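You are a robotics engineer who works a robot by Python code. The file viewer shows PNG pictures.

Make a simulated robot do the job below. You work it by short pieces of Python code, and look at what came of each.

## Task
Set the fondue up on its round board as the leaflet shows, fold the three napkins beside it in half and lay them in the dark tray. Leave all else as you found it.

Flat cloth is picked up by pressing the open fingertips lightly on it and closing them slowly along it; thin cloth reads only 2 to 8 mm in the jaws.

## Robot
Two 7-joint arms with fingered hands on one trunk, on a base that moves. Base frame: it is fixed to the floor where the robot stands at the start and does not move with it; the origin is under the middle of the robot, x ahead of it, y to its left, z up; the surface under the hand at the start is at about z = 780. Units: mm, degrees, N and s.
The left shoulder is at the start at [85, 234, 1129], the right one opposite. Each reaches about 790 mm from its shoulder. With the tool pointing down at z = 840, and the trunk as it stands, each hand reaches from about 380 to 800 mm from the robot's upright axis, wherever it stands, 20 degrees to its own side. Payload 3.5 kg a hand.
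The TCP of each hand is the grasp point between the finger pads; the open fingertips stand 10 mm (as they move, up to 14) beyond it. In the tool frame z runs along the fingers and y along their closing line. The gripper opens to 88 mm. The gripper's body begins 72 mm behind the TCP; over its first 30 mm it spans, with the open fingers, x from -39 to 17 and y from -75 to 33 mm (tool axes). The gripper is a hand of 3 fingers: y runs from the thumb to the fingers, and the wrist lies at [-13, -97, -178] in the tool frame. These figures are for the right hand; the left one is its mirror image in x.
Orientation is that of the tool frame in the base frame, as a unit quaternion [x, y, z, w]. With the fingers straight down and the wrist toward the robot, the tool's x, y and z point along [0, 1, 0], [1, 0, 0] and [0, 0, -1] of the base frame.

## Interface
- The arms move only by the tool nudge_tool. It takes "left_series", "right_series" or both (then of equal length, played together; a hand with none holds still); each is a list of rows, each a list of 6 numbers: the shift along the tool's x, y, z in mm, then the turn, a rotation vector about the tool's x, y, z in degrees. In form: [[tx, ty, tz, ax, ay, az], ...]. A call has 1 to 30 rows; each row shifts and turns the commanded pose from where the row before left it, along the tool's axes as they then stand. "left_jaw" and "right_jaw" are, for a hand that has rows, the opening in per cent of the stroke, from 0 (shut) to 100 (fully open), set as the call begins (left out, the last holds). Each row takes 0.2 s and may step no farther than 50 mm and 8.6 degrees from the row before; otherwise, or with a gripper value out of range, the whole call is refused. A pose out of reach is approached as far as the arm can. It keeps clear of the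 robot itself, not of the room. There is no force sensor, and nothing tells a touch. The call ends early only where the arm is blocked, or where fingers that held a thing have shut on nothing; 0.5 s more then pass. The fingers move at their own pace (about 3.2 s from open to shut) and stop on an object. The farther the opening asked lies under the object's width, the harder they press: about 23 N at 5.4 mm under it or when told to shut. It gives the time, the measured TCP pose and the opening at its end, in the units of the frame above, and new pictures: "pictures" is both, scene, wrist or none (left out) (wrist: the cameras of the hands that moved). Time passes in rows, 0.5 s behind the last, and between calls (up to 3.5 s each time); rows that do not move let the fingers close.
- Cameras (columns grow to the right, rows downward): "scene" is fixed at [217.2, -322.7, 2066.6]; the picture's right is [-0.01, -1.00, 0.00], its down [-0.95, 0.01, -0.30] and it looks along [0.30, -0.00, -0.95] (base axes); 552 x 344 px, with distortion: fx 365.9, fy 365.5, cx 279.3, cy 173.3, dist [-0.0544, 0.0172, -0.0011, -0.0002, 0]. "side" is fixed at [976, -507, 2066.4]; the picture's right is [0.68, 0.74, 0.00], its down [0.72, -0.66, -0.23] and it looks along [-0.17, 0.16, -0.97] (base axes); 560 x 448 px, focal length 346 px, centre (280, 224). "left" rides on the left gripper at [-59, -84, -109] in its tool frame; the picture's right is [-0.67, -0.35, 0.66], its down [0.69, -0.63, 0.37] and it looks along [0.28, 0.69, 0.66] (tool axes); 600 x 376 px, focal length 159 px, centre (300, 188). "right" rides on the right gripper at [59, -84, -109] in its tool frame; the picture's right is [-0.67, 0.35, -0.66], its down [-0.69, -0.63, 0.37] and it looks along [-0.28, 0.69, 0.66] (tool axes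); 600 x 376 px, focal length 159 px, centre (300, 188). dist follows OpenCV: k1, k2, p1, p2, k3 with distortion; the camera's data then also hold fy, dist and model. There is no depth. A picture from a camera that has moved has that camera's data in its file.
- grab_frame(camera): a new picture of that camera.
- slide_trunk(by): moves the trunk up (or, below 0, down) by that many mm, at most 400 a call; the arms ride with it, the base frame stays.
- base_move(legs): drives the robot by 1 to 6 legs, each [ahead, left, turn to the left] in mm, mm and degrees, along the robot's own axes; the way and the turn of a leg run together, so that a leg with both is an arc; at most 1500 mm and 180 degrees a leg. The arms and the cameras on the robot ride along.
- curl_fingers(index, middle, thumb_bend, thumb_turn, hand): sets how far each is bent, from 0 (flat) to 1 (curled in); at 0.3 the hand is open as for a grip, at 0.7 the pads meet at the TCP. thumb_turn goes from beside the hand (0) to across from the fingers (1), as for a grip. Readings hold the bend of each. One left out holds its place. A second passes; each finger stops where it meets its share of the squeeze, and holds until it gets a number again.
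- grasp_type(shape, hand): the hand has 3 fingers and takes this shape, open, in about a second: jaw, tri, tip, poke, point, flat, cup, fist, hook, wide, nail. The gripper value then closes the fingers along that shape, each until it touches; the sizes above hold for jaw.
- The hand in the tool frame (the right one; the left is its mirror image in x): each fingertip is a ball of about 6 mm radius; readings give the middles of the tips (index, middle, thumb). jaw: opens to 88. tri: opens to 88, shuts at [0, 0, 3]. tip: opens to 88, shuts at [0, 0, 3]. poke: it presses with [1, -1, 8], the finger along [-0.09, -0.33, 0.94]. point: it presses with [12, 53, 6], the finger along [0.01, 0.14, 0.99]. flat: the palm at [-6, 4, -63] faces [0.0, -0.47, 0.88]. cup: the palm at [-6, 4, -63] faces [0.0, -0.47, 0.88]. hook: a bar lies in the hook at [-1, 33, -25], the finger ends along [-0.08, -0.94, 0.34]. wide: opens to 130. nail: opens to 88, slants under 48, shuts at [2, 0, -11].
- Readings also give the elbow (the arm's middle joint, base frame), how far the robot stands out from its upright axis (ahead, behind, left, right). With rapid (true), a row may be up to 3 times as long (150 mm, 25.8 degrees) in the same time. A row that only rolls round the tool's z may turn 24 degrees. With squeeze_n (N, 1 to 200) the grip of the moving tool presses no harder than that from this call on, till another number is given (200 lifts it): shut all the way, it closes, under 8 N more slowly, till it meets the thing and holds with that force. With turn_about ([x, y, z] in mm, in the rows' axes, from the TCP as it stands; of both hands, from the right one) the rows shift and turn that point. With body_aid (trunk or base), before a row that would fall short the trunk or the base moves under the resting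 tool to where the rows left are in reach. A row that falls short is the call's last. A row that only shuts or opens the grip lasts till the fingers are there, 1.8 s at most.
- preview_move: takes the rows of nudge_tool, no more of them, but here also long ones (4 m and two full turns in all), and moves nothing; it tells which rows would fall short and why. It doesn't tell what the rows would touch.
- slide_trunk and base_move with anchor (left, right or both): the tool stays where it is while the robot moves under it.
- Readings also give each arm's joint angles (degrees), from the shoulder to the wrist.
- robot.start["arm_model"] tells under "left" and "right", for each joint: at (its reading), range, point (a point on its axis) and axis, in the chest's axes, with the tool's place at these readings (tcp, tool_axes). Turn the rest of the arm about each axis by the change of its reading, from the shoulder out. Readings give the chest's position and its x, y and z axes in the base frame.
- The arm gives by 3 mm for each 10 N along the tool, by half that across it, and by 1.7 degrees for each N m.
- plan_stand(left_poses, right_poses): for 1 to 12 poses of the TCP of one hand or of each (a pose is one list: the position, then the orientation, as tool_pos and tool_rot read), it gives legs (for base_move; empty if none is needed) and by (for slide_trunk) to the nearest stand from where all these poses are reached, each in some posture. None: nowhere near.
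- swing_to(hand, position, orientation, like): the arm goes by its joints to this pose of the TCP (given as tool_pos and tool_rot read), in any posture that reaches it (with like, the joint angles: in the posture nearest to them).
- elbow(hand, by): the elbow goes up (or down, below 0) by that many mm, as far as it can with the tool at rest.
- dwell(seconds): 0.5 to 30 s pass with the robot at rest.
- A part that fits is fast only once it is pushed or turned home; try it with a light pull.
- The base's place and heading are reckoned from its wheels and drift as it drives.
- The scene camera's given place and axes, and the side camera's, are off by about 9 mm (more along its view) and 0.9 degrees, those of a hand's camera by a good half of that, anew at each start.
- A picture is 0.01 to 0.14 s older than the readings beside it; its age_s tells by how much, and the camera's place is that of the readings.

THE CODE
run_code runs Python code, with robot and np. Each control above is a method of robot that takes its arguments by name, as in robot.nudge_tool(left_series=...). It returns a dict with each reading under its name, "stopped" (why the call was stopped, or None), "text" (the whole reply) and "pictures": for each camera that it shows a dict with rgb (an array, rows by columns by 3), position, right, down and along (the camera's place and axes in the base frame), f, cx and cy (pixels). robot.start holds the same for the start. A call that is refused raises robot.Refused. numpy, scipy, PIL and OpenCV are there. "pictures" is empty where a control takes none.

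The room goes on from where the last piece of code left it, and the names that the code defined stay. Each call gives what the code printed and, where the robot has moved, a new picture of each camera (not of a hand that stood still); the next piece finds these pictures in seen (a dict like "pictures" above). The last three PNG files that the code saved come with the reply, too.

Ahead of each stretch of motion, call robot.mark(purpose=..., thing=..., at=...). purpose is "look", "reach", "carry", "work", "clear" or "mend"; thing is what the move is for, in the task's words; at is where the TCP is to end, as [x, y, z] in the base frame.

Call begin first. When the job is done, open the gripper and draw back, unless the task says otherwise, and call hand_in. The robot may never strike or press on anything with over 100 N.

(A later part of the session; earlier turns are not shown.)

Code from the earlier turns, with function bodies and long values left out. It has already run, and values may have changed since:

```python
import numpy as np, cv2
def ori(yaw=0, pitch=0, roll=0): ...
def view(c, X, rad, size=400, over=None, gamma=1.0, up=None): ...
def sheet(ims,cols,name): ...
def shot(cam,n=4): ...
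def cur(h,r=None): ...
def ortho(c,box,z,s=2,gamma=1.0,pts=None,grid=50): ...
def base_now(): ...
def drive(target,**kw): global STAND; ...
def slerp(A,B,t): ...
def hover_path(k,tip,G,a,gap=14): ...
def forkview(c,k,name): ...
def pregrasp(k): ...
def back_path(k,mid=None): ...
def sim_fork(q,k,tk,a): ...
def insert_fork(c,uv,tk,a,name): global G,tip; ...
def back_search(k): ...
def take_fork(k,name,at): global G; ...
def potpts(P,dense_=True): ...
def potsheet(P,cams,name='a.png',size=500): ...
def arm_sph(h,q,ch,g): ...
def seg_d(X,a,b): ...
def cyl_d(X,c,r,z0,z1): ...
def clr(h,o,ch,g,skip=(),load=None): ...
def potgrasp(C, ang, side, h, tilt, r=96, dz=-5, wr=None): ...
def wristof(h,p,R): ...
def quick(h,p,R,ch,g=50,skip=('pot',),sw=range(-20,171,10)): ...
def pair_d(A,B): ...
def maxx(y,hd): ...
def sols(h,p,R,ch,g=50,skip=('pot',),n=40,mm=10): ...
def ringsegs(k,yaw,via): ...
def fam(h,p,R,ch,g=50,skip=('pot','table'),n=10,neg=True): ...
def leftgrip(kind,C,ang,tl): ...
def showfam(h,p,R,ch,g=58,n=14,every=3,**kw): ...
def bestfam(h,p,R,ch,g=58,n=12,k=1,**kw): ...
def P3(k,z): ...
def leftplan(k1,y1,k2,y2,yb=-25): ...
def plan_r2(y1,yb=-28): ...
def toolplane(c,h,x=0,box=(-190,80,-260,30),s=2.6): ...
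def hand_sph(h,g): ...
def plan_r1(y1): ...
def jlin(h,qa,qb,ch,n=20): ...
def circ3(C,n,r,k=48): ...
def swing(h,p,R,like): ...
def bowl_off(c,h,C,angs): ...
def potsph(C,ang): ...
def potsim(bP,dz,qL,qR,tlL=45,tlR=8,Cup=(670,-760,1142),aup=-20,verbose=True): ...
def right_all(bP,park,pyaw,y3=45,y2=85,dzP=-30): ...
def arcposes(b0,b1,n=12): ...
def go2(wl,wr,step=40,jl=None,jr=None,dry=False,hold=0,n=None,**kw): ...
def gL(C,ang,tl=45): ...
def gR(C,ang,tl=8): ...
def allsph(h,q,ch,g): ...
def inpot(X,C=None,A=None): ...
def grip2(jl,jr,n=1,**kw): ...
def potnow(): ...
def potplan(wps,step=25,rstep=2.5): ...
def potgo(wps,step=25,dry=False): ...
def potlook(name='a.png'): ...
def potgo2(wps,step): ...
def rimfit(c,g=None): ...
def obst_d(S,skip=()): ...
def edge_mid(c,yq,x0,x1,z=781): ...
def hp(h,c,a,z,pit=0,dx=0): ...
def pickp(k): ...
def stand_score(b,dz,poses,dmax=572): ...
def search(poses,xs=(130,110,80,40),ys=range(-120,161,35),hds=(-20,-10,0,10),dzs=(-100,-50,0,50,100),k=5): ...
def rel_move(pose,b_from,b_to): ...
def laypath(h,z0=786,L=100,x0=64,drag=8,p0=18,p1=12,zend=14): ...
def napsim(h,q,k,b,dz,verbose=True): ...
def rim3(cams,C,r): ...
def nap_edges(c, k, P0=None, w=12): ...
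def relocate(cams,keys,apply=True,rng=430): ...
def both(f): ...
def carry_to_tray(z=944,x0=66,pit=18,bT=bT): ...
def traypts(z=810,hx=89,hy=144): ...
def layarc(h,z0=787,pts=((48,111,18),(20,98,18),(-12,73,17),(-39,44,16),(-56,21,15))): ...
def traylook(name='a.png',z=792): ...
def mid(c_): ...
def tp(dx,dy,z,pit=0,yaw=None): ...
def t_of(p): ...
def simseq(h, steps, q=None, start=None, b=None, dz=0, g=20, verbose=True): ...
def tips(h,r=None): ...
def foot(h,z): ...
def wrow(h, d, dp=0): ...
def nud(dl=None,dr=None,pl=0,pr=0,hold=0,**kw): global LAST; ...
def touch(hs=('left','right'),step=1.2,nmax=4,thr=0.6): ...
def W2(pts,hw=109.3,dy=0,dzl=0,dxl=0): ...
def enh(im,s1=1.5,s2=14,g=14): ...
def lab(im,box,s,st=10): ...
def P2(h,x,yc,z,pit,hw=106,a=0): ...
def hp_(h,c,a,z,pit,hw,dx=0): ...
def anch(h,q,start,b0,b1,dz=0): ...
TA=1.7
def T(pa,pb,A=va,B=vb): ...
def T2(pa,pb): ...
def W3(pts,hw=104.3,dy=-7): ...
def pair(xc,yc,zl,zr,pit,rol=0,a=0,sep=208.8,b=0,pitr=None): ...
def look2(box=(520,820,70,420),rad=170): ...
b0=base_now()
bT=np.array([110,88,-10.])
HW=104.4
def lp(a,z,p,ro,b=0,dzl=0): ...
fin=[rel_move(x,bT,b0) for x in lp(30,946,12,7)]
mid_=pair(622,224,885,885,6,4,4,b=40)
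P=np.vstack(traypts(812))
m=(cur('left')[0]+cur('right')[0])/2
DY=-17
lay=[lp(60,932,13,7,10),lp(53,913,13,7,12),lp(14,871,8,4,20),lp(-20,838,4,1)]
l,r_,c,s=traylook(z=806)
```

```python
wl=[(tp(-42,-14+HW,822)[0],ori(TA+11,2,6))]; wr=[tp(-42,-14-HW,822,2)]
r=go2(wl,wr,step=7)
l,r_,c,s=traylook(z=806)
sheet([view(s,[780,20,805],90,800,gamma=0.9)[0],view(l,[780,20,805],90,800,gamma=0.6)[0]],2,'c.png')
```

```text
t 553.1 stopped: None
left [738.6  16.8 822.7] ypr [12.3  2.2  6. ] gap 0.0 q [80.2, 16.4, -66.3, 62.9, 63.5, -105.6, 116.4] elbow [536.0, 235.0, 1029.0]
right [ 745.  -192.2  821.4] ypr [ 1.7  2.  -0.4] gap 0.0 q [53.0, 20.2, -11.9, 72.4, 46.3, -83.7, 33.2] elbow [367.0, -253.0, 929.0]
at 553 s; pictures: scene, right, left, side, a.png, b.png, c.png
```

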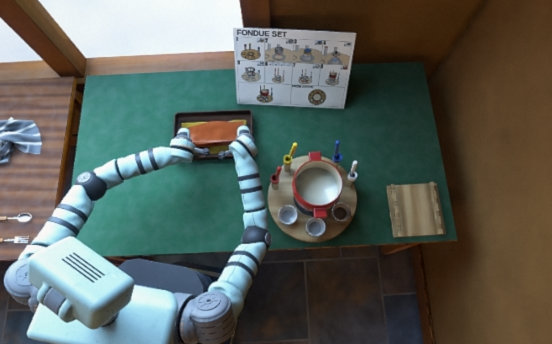

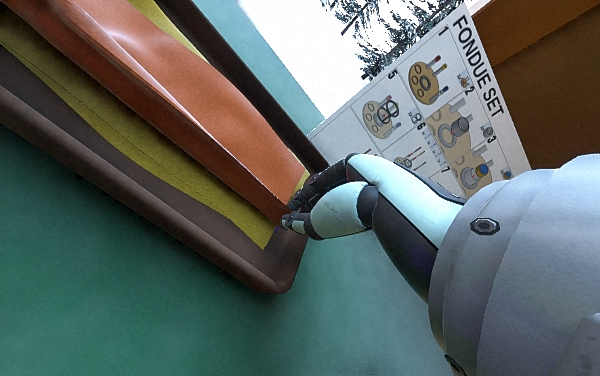

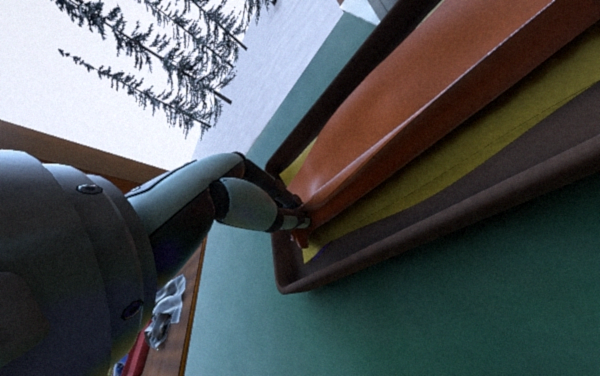

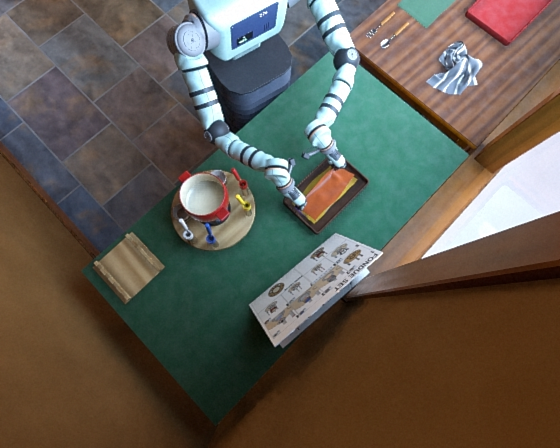

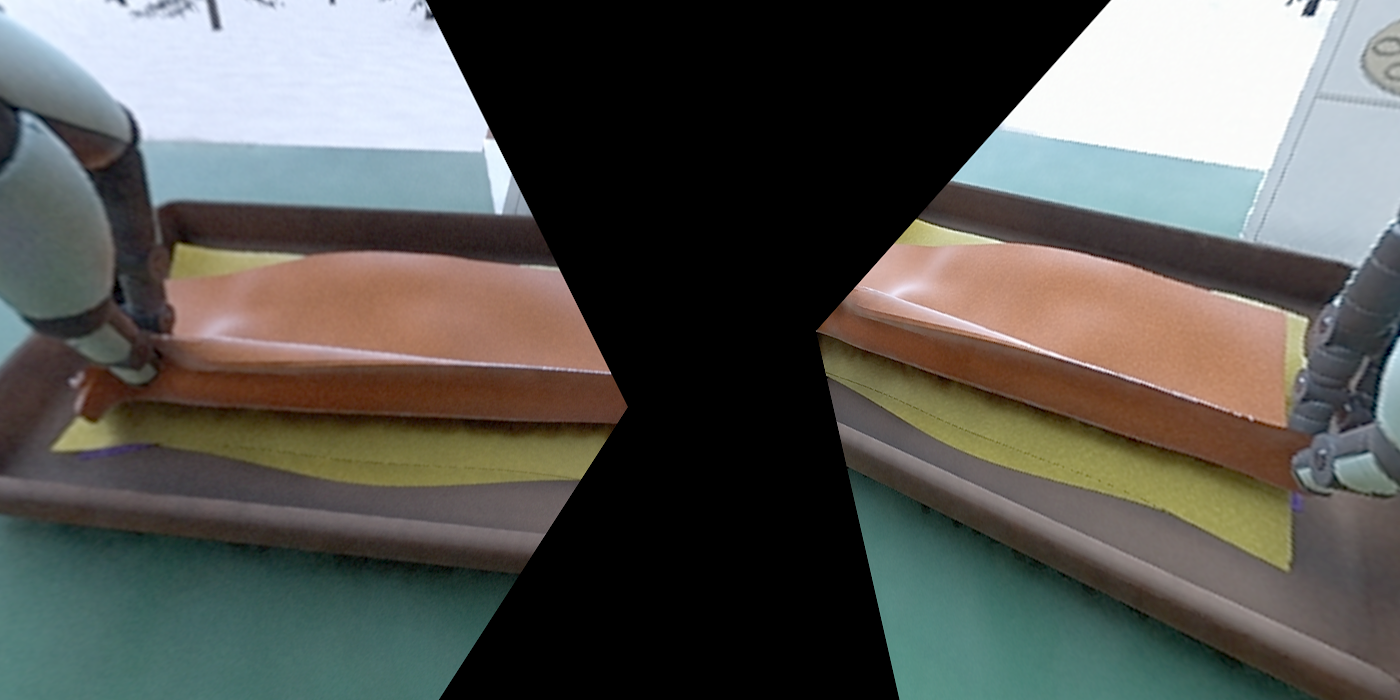

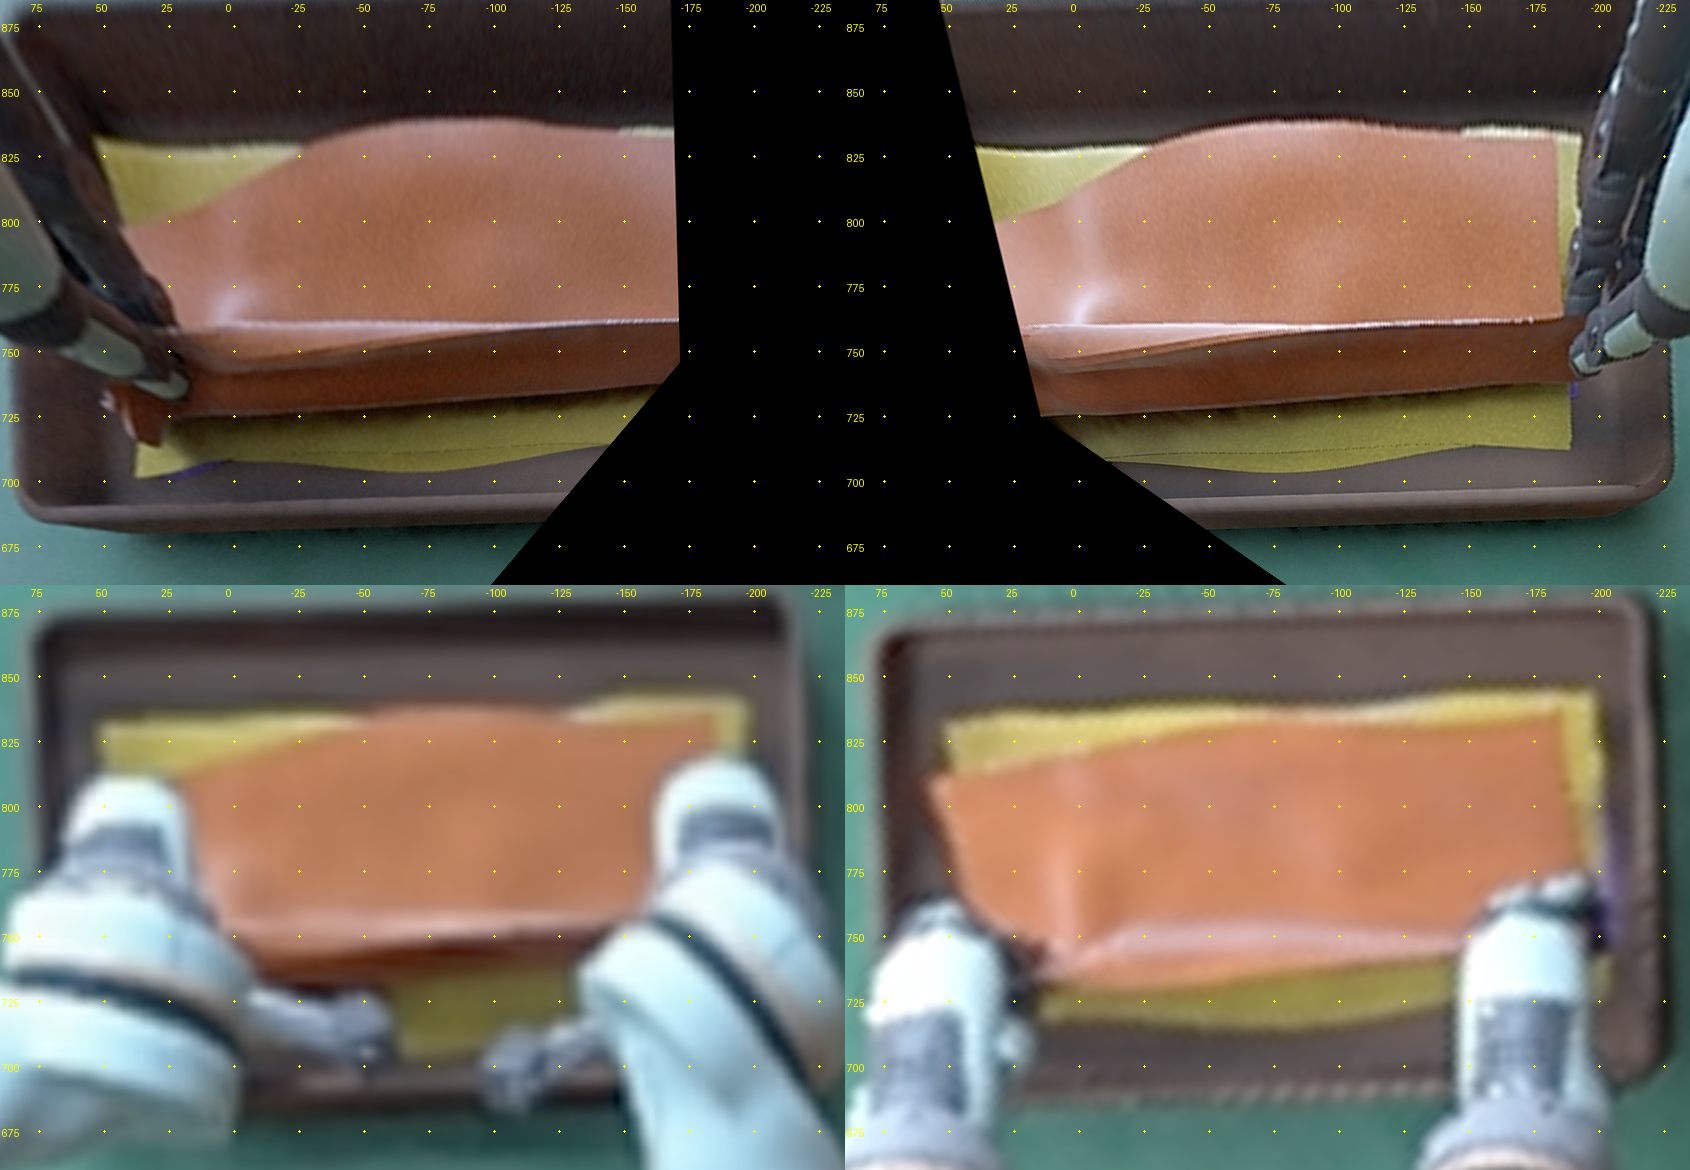

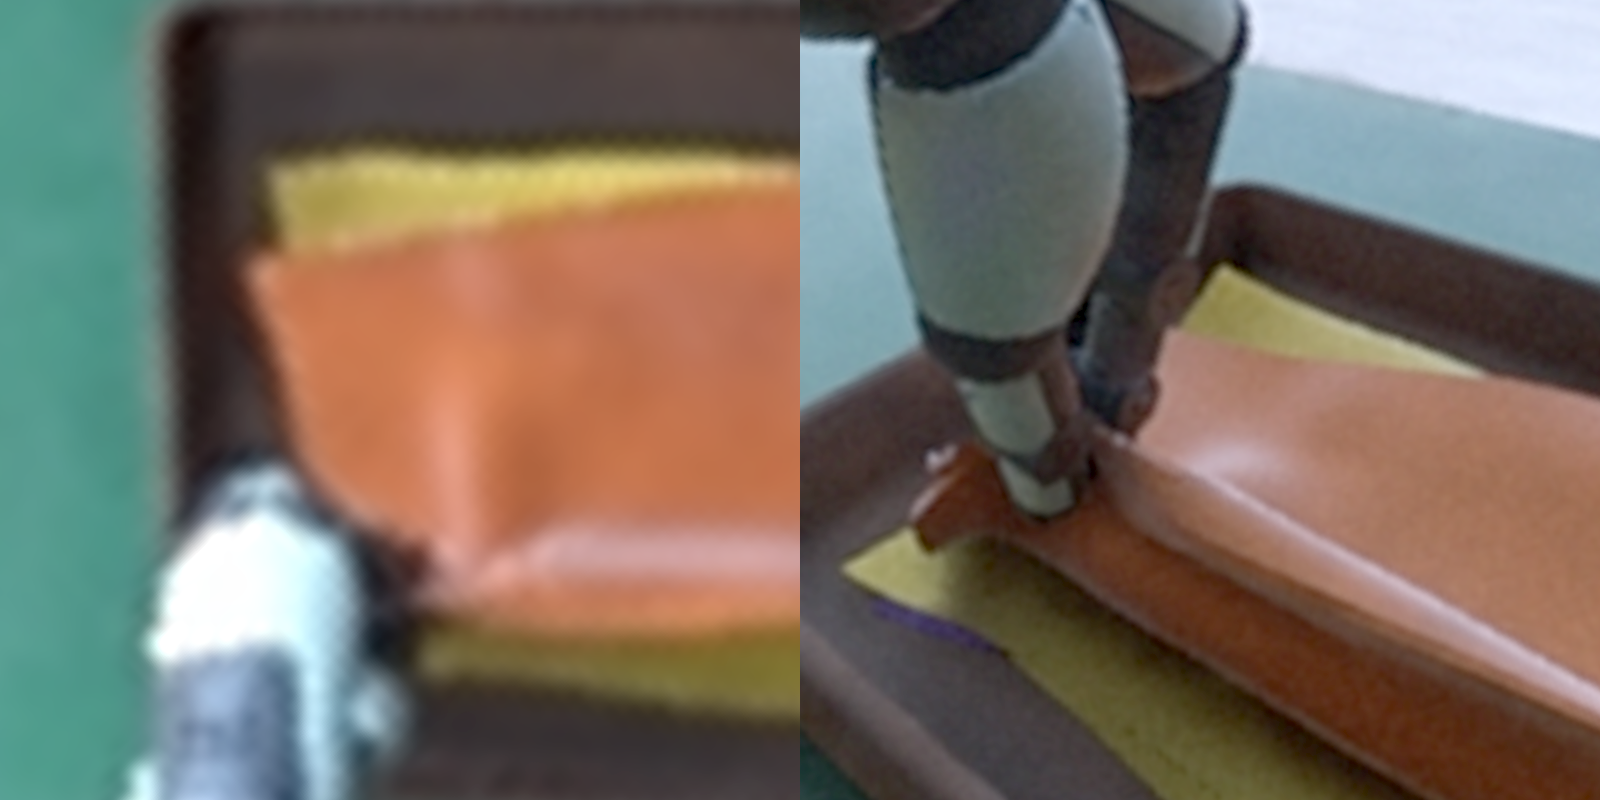

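```python
robot.mark(purpose='clear',thing='orange napkin',at=[690,-85,900])
r=grip2(30,30,n=4)
l,r_,c,s=traylook(z=806)
sheet([view(l,[745,20,805],70,800,gamma=0.6)[0],view(r_,[750,-180,805],70,800,gamma=0.65)[0]],2,'c.png')
```

```text
t 554.8 stopped: None
left [738.6  17.2 822.8] ypr [12.2  2.1  6.1] gap 29.9 q [80.2, 16.5, -66.3, 63.0, 63.5, -105.5, 116.4] elbow [536.0, 236.0, 1029.0]
right [ 745.2 -192.7  821.7] ypr [ 1.7  2.  -0.4] gap 29.6 q [53.1, 20.3, -11.9, 72.3, 46.3, -83.7, 33.2] elbow [368.0, -253.0, 929.0]
[[-5.8, 21.2, 2.9], [9.3, 20.7, 3.8], [0.4, -22.2, 2.6]] [[4.7, 20.8, 2.9], [-8.6, 21.4, 3.0], [-0.4, -22.3, 3.2]]
at 555 s; pictures: scene, right, left, side, a.png, b.png, c.png
```

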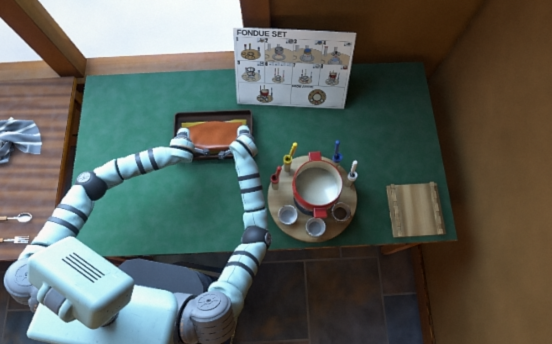

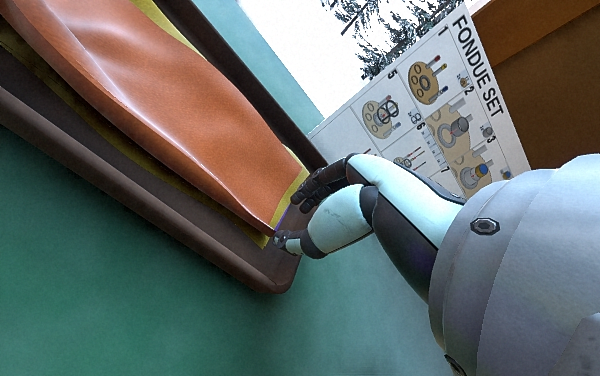

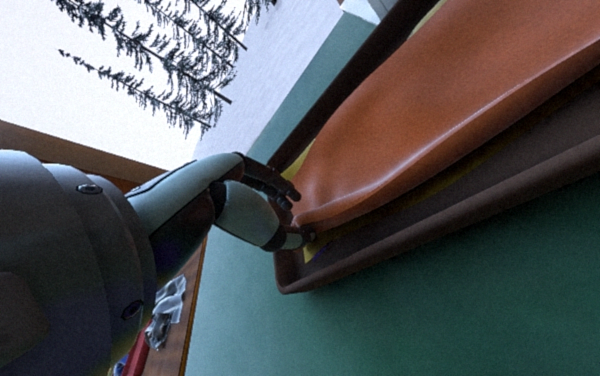

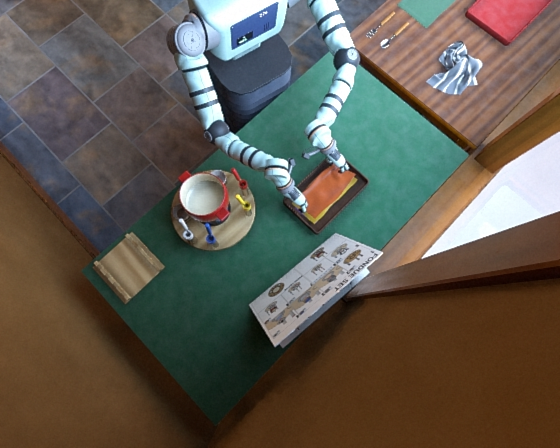

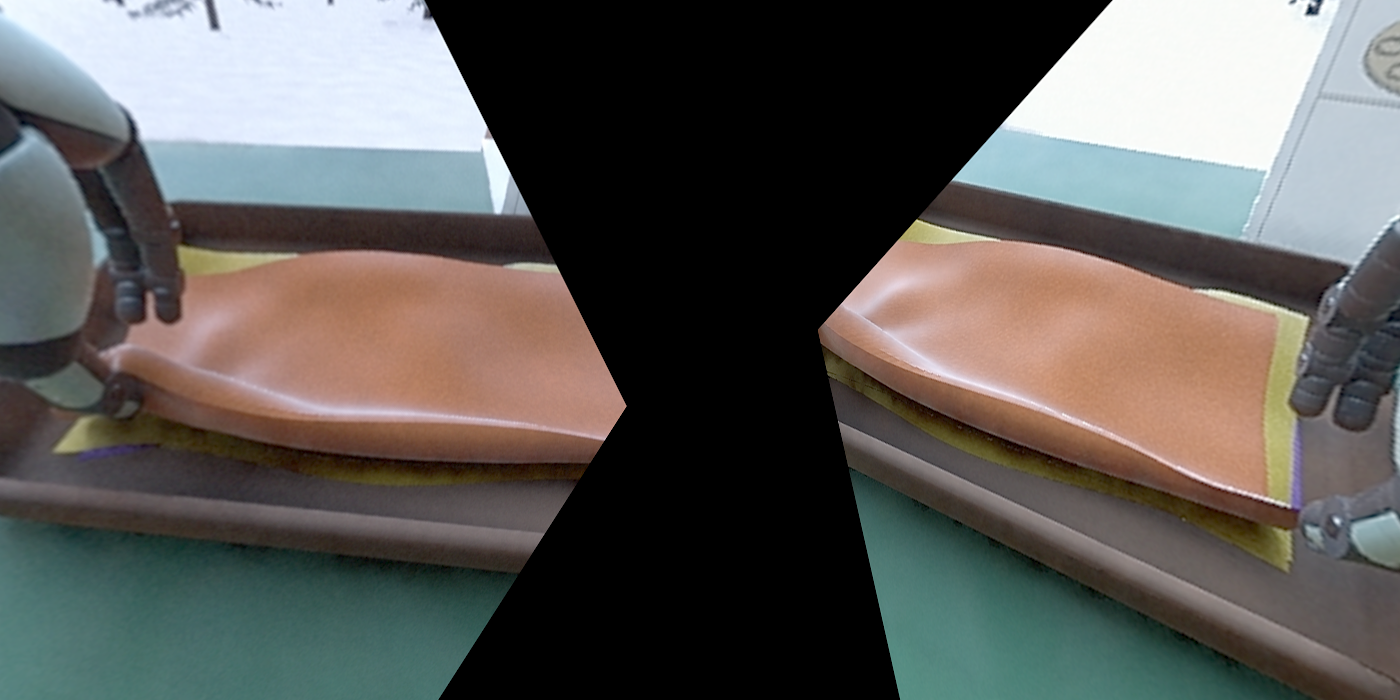

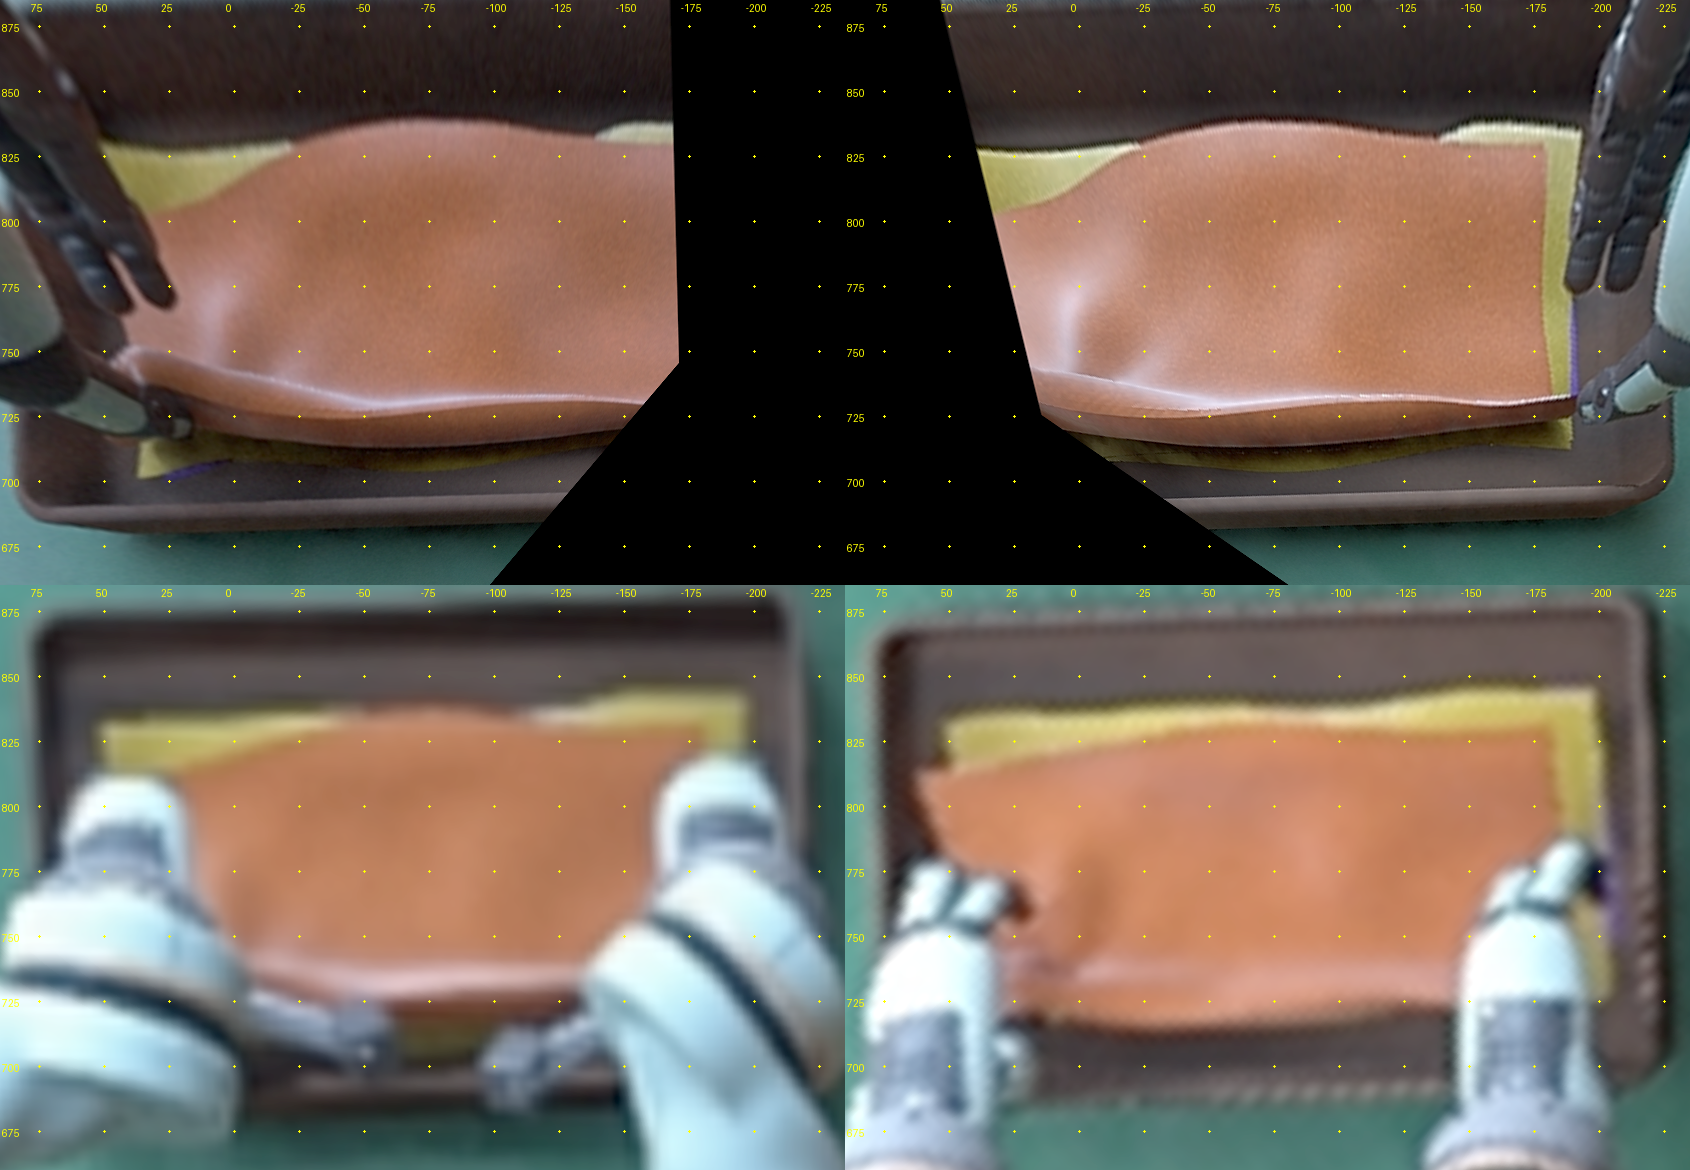

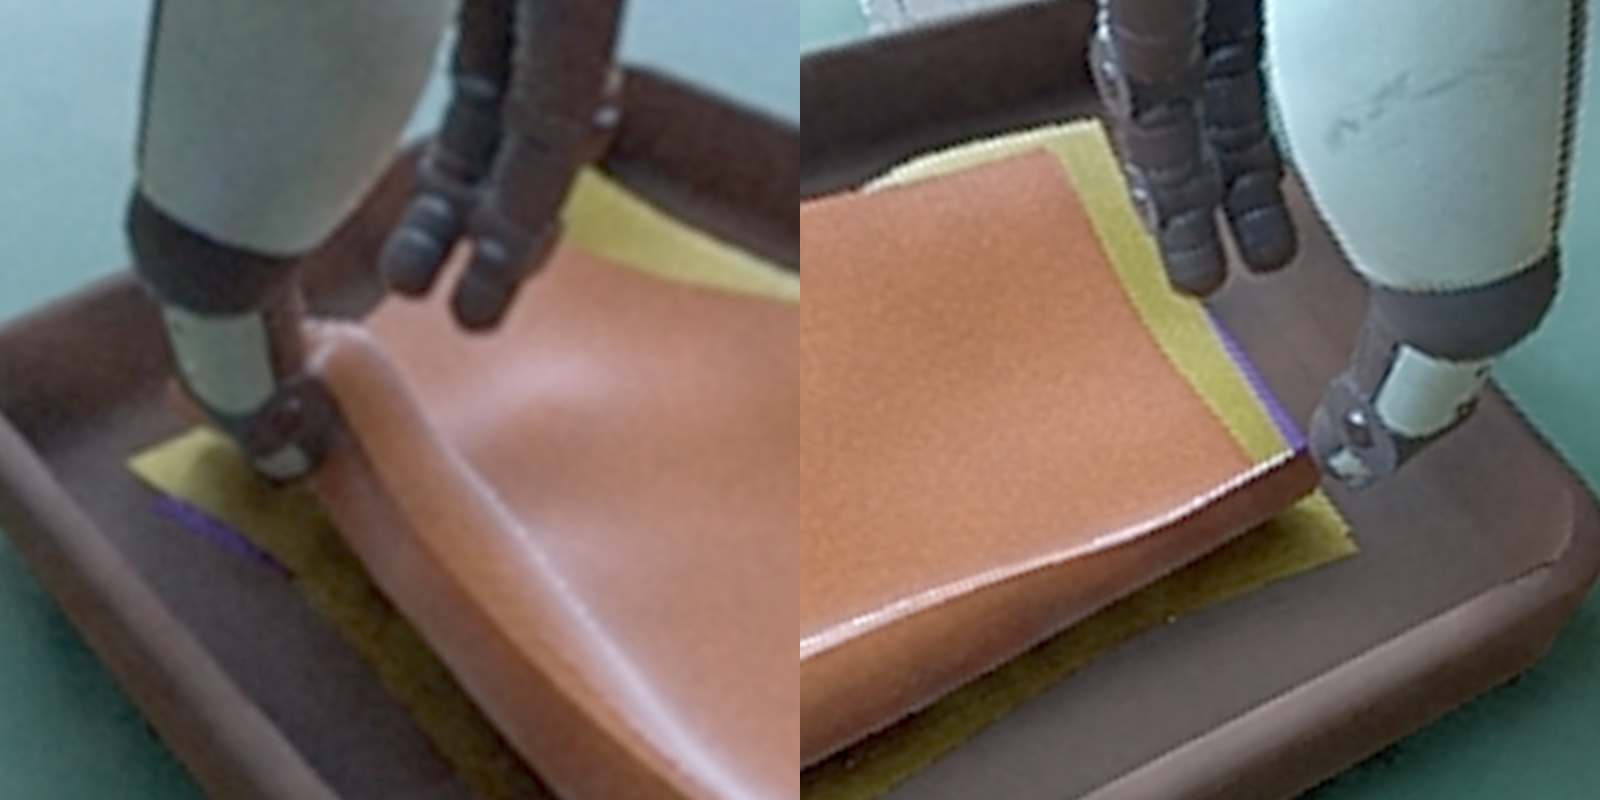

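```python
wl=[(tp(-58,-12+HW,829)[0],ori(TA+9,2,5),8),(tp(-66,-8+HW,850)[0],ori(TA+5,3,2),15),(tp(-70,118,895)[0],ori(TA,5,0))]
wr=[tp(-52,-15-HW,830,2)+(8,),tp(-62,-15-HW,850,3)+(15,),tp(-70,-116,895,5)]
r=go2(wl,wr,step=14)
l,r_,c,s=traylook(z=804)
sheet([view(s,[783,-73,800],170,850,gamma=0.8)[0],view(c,[783,-73,800],170,850,gamma=0.8)[0]],2,'c.png')
```

```text
t 556.9 stopped: None
left [709.1  43.5 894.5] ypr [ 1.7  4.8 -0.2] gap 29.9 q [78.0, 32.4, -61.7, 92.3, 67.7, -109.3, 116.9] elbow [551.0, 319.0, 1046.0]
right [ 716. -191.  895.] ypr [2.1 5.1 0.1] gap 29.6 q [51.4, 22.2, -7.8, 88.8, 53.5, -99.2, 41.1] elbow [359.0, -265.0, 927.0]
at 557 s; pictures: scene, right, left, side, a.png, b.png, c.png
```

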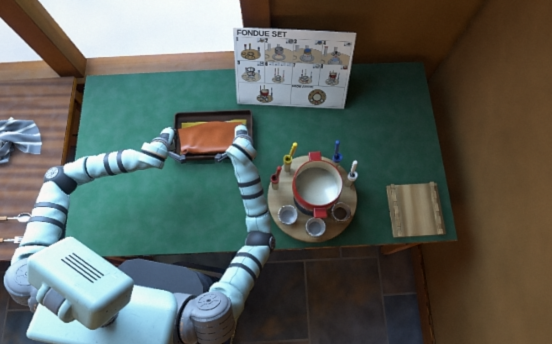

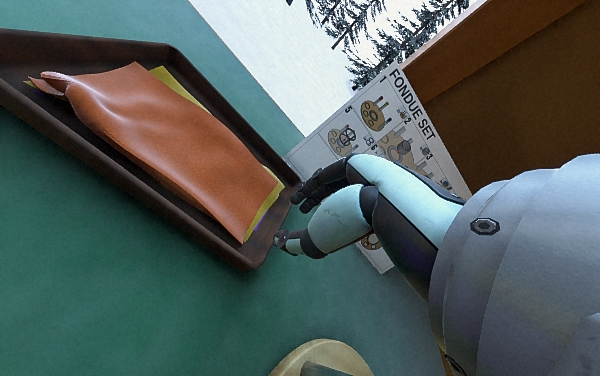

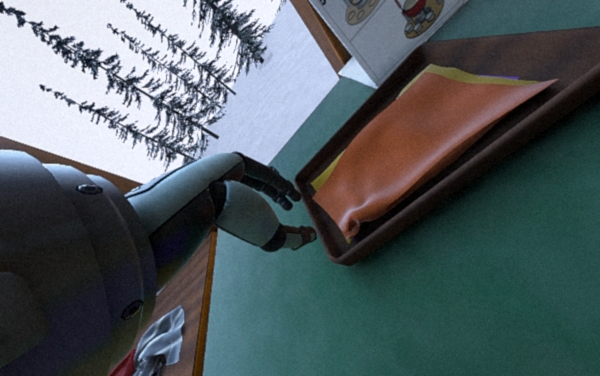

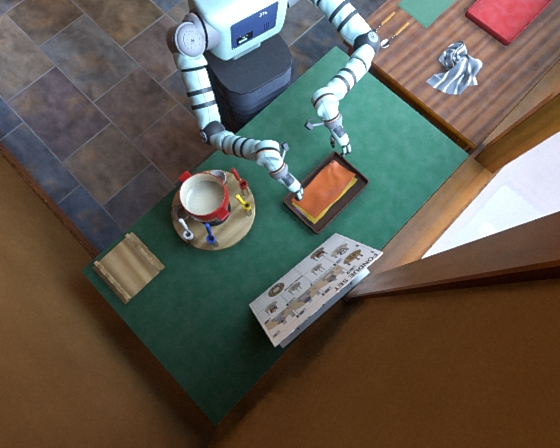

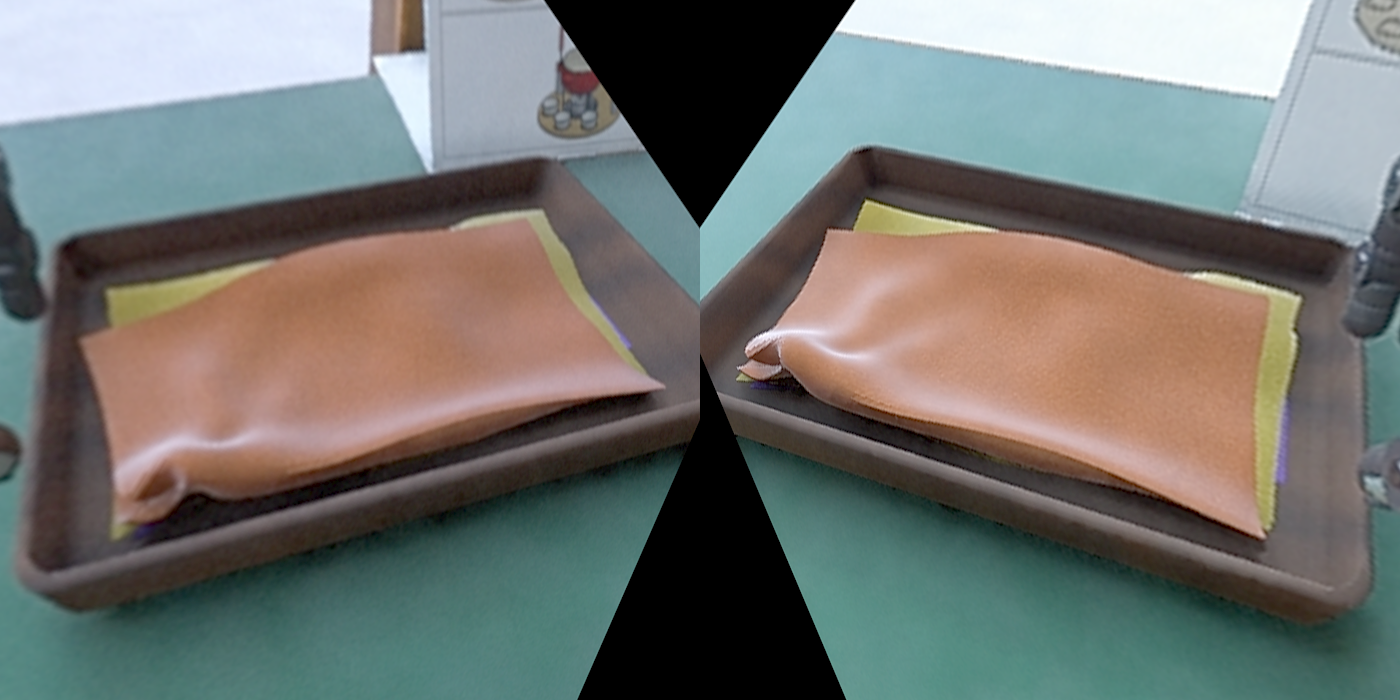

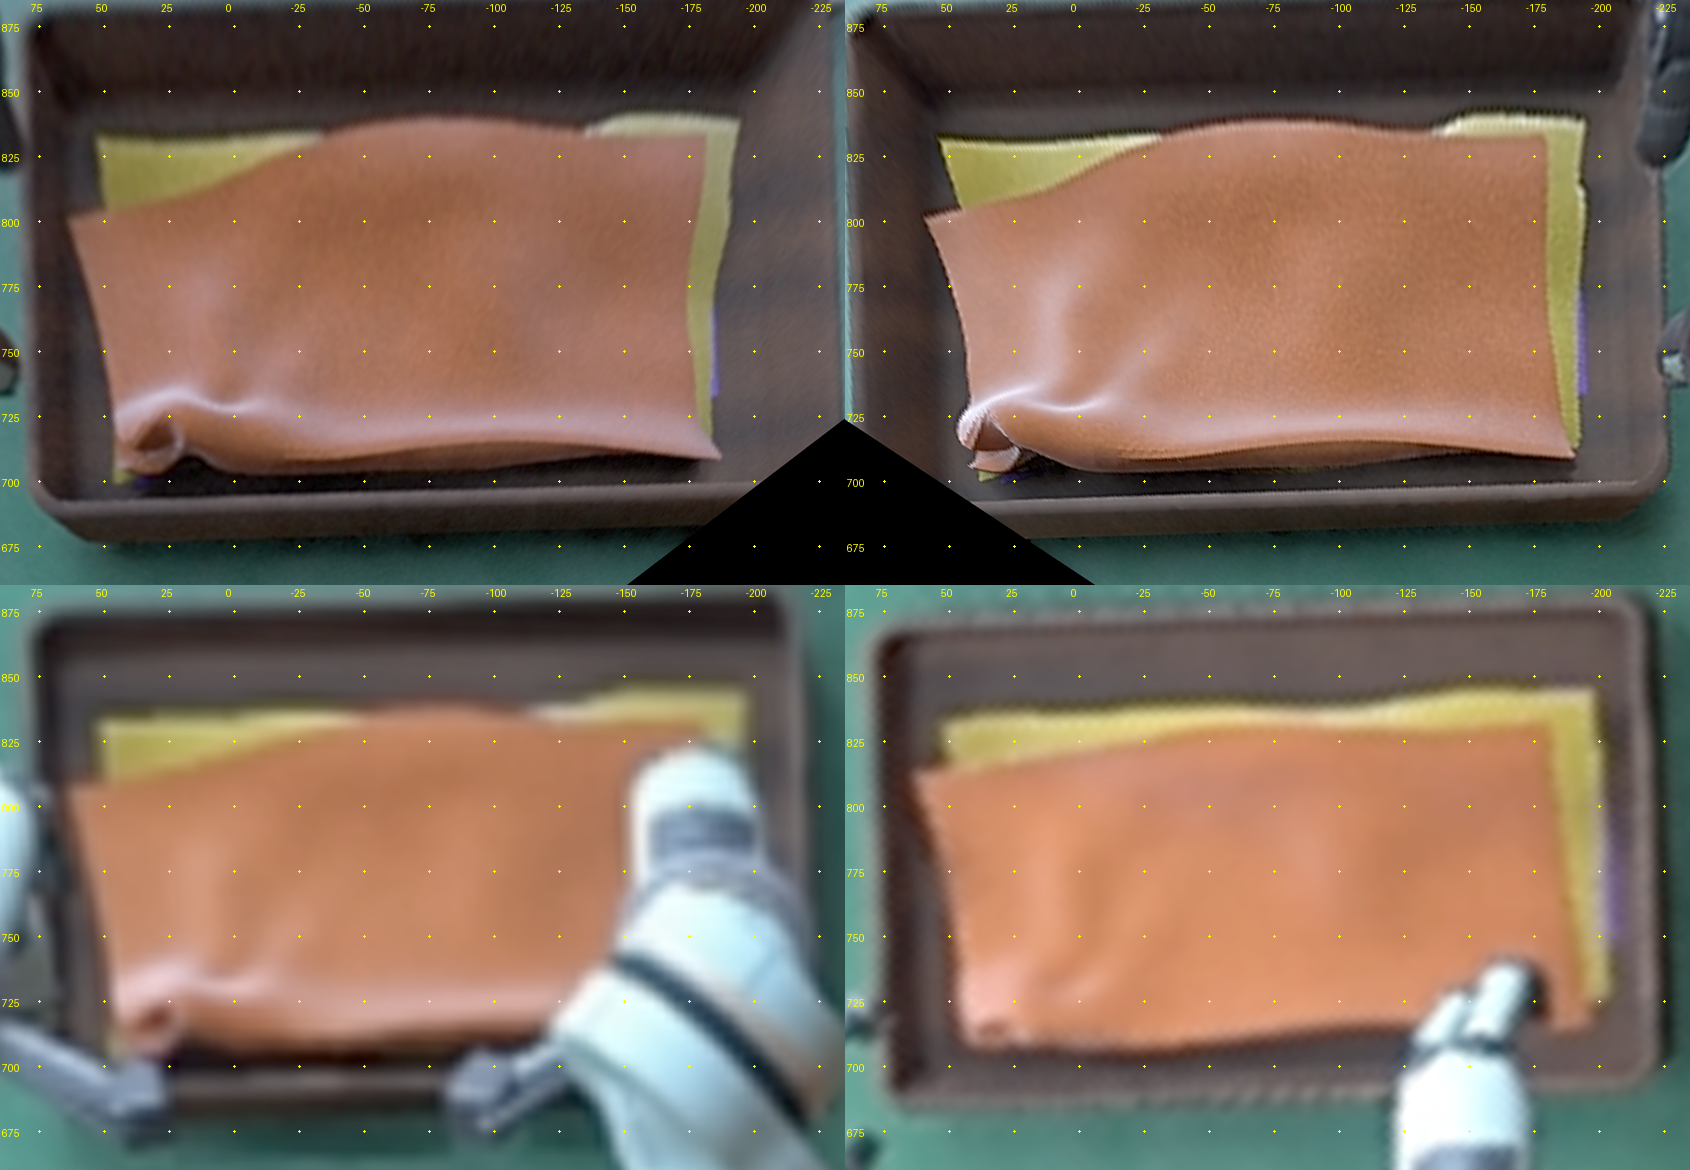

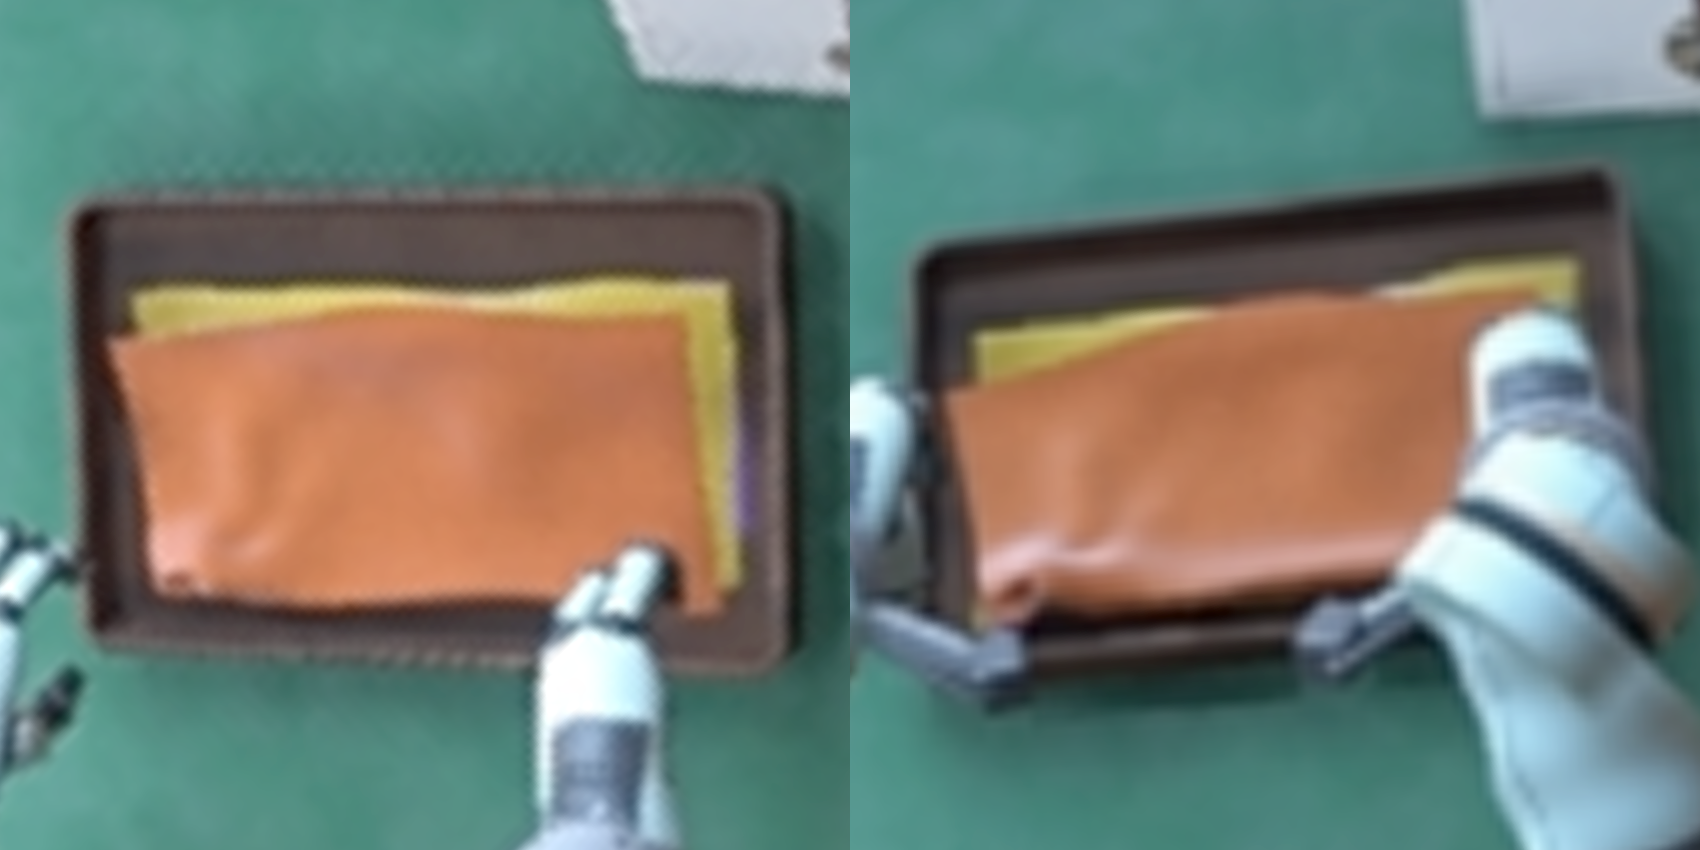

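```python
l=shot('left',6); r_=shot('right',6); s=shot('side',10); c=shot('scene',10)
va=view(l,[765,35,803],70,850,gamma=0.6); vb=view(r_,[765,35,803],70,850,gamma=0.65)
sheet([va[0],vb[0]],2,'a.png')
vc=view(l,[775,-170,803],80,850,gamma=0.6); vd=view(r_,[775,-170,803],80,850,gamma=0.65)
sheet([vc[0],vd[0]],2,'b.png')
for z in (800,808,816):
    pass
sheet([ortho(k,(690,860,-215,85),z,2.8,0.7,grid=25) for z in (806,816) for k in (l,r_)],2,'c.png')
```

```text
at 557 s; pictures: a.png, b.png, c.png
```

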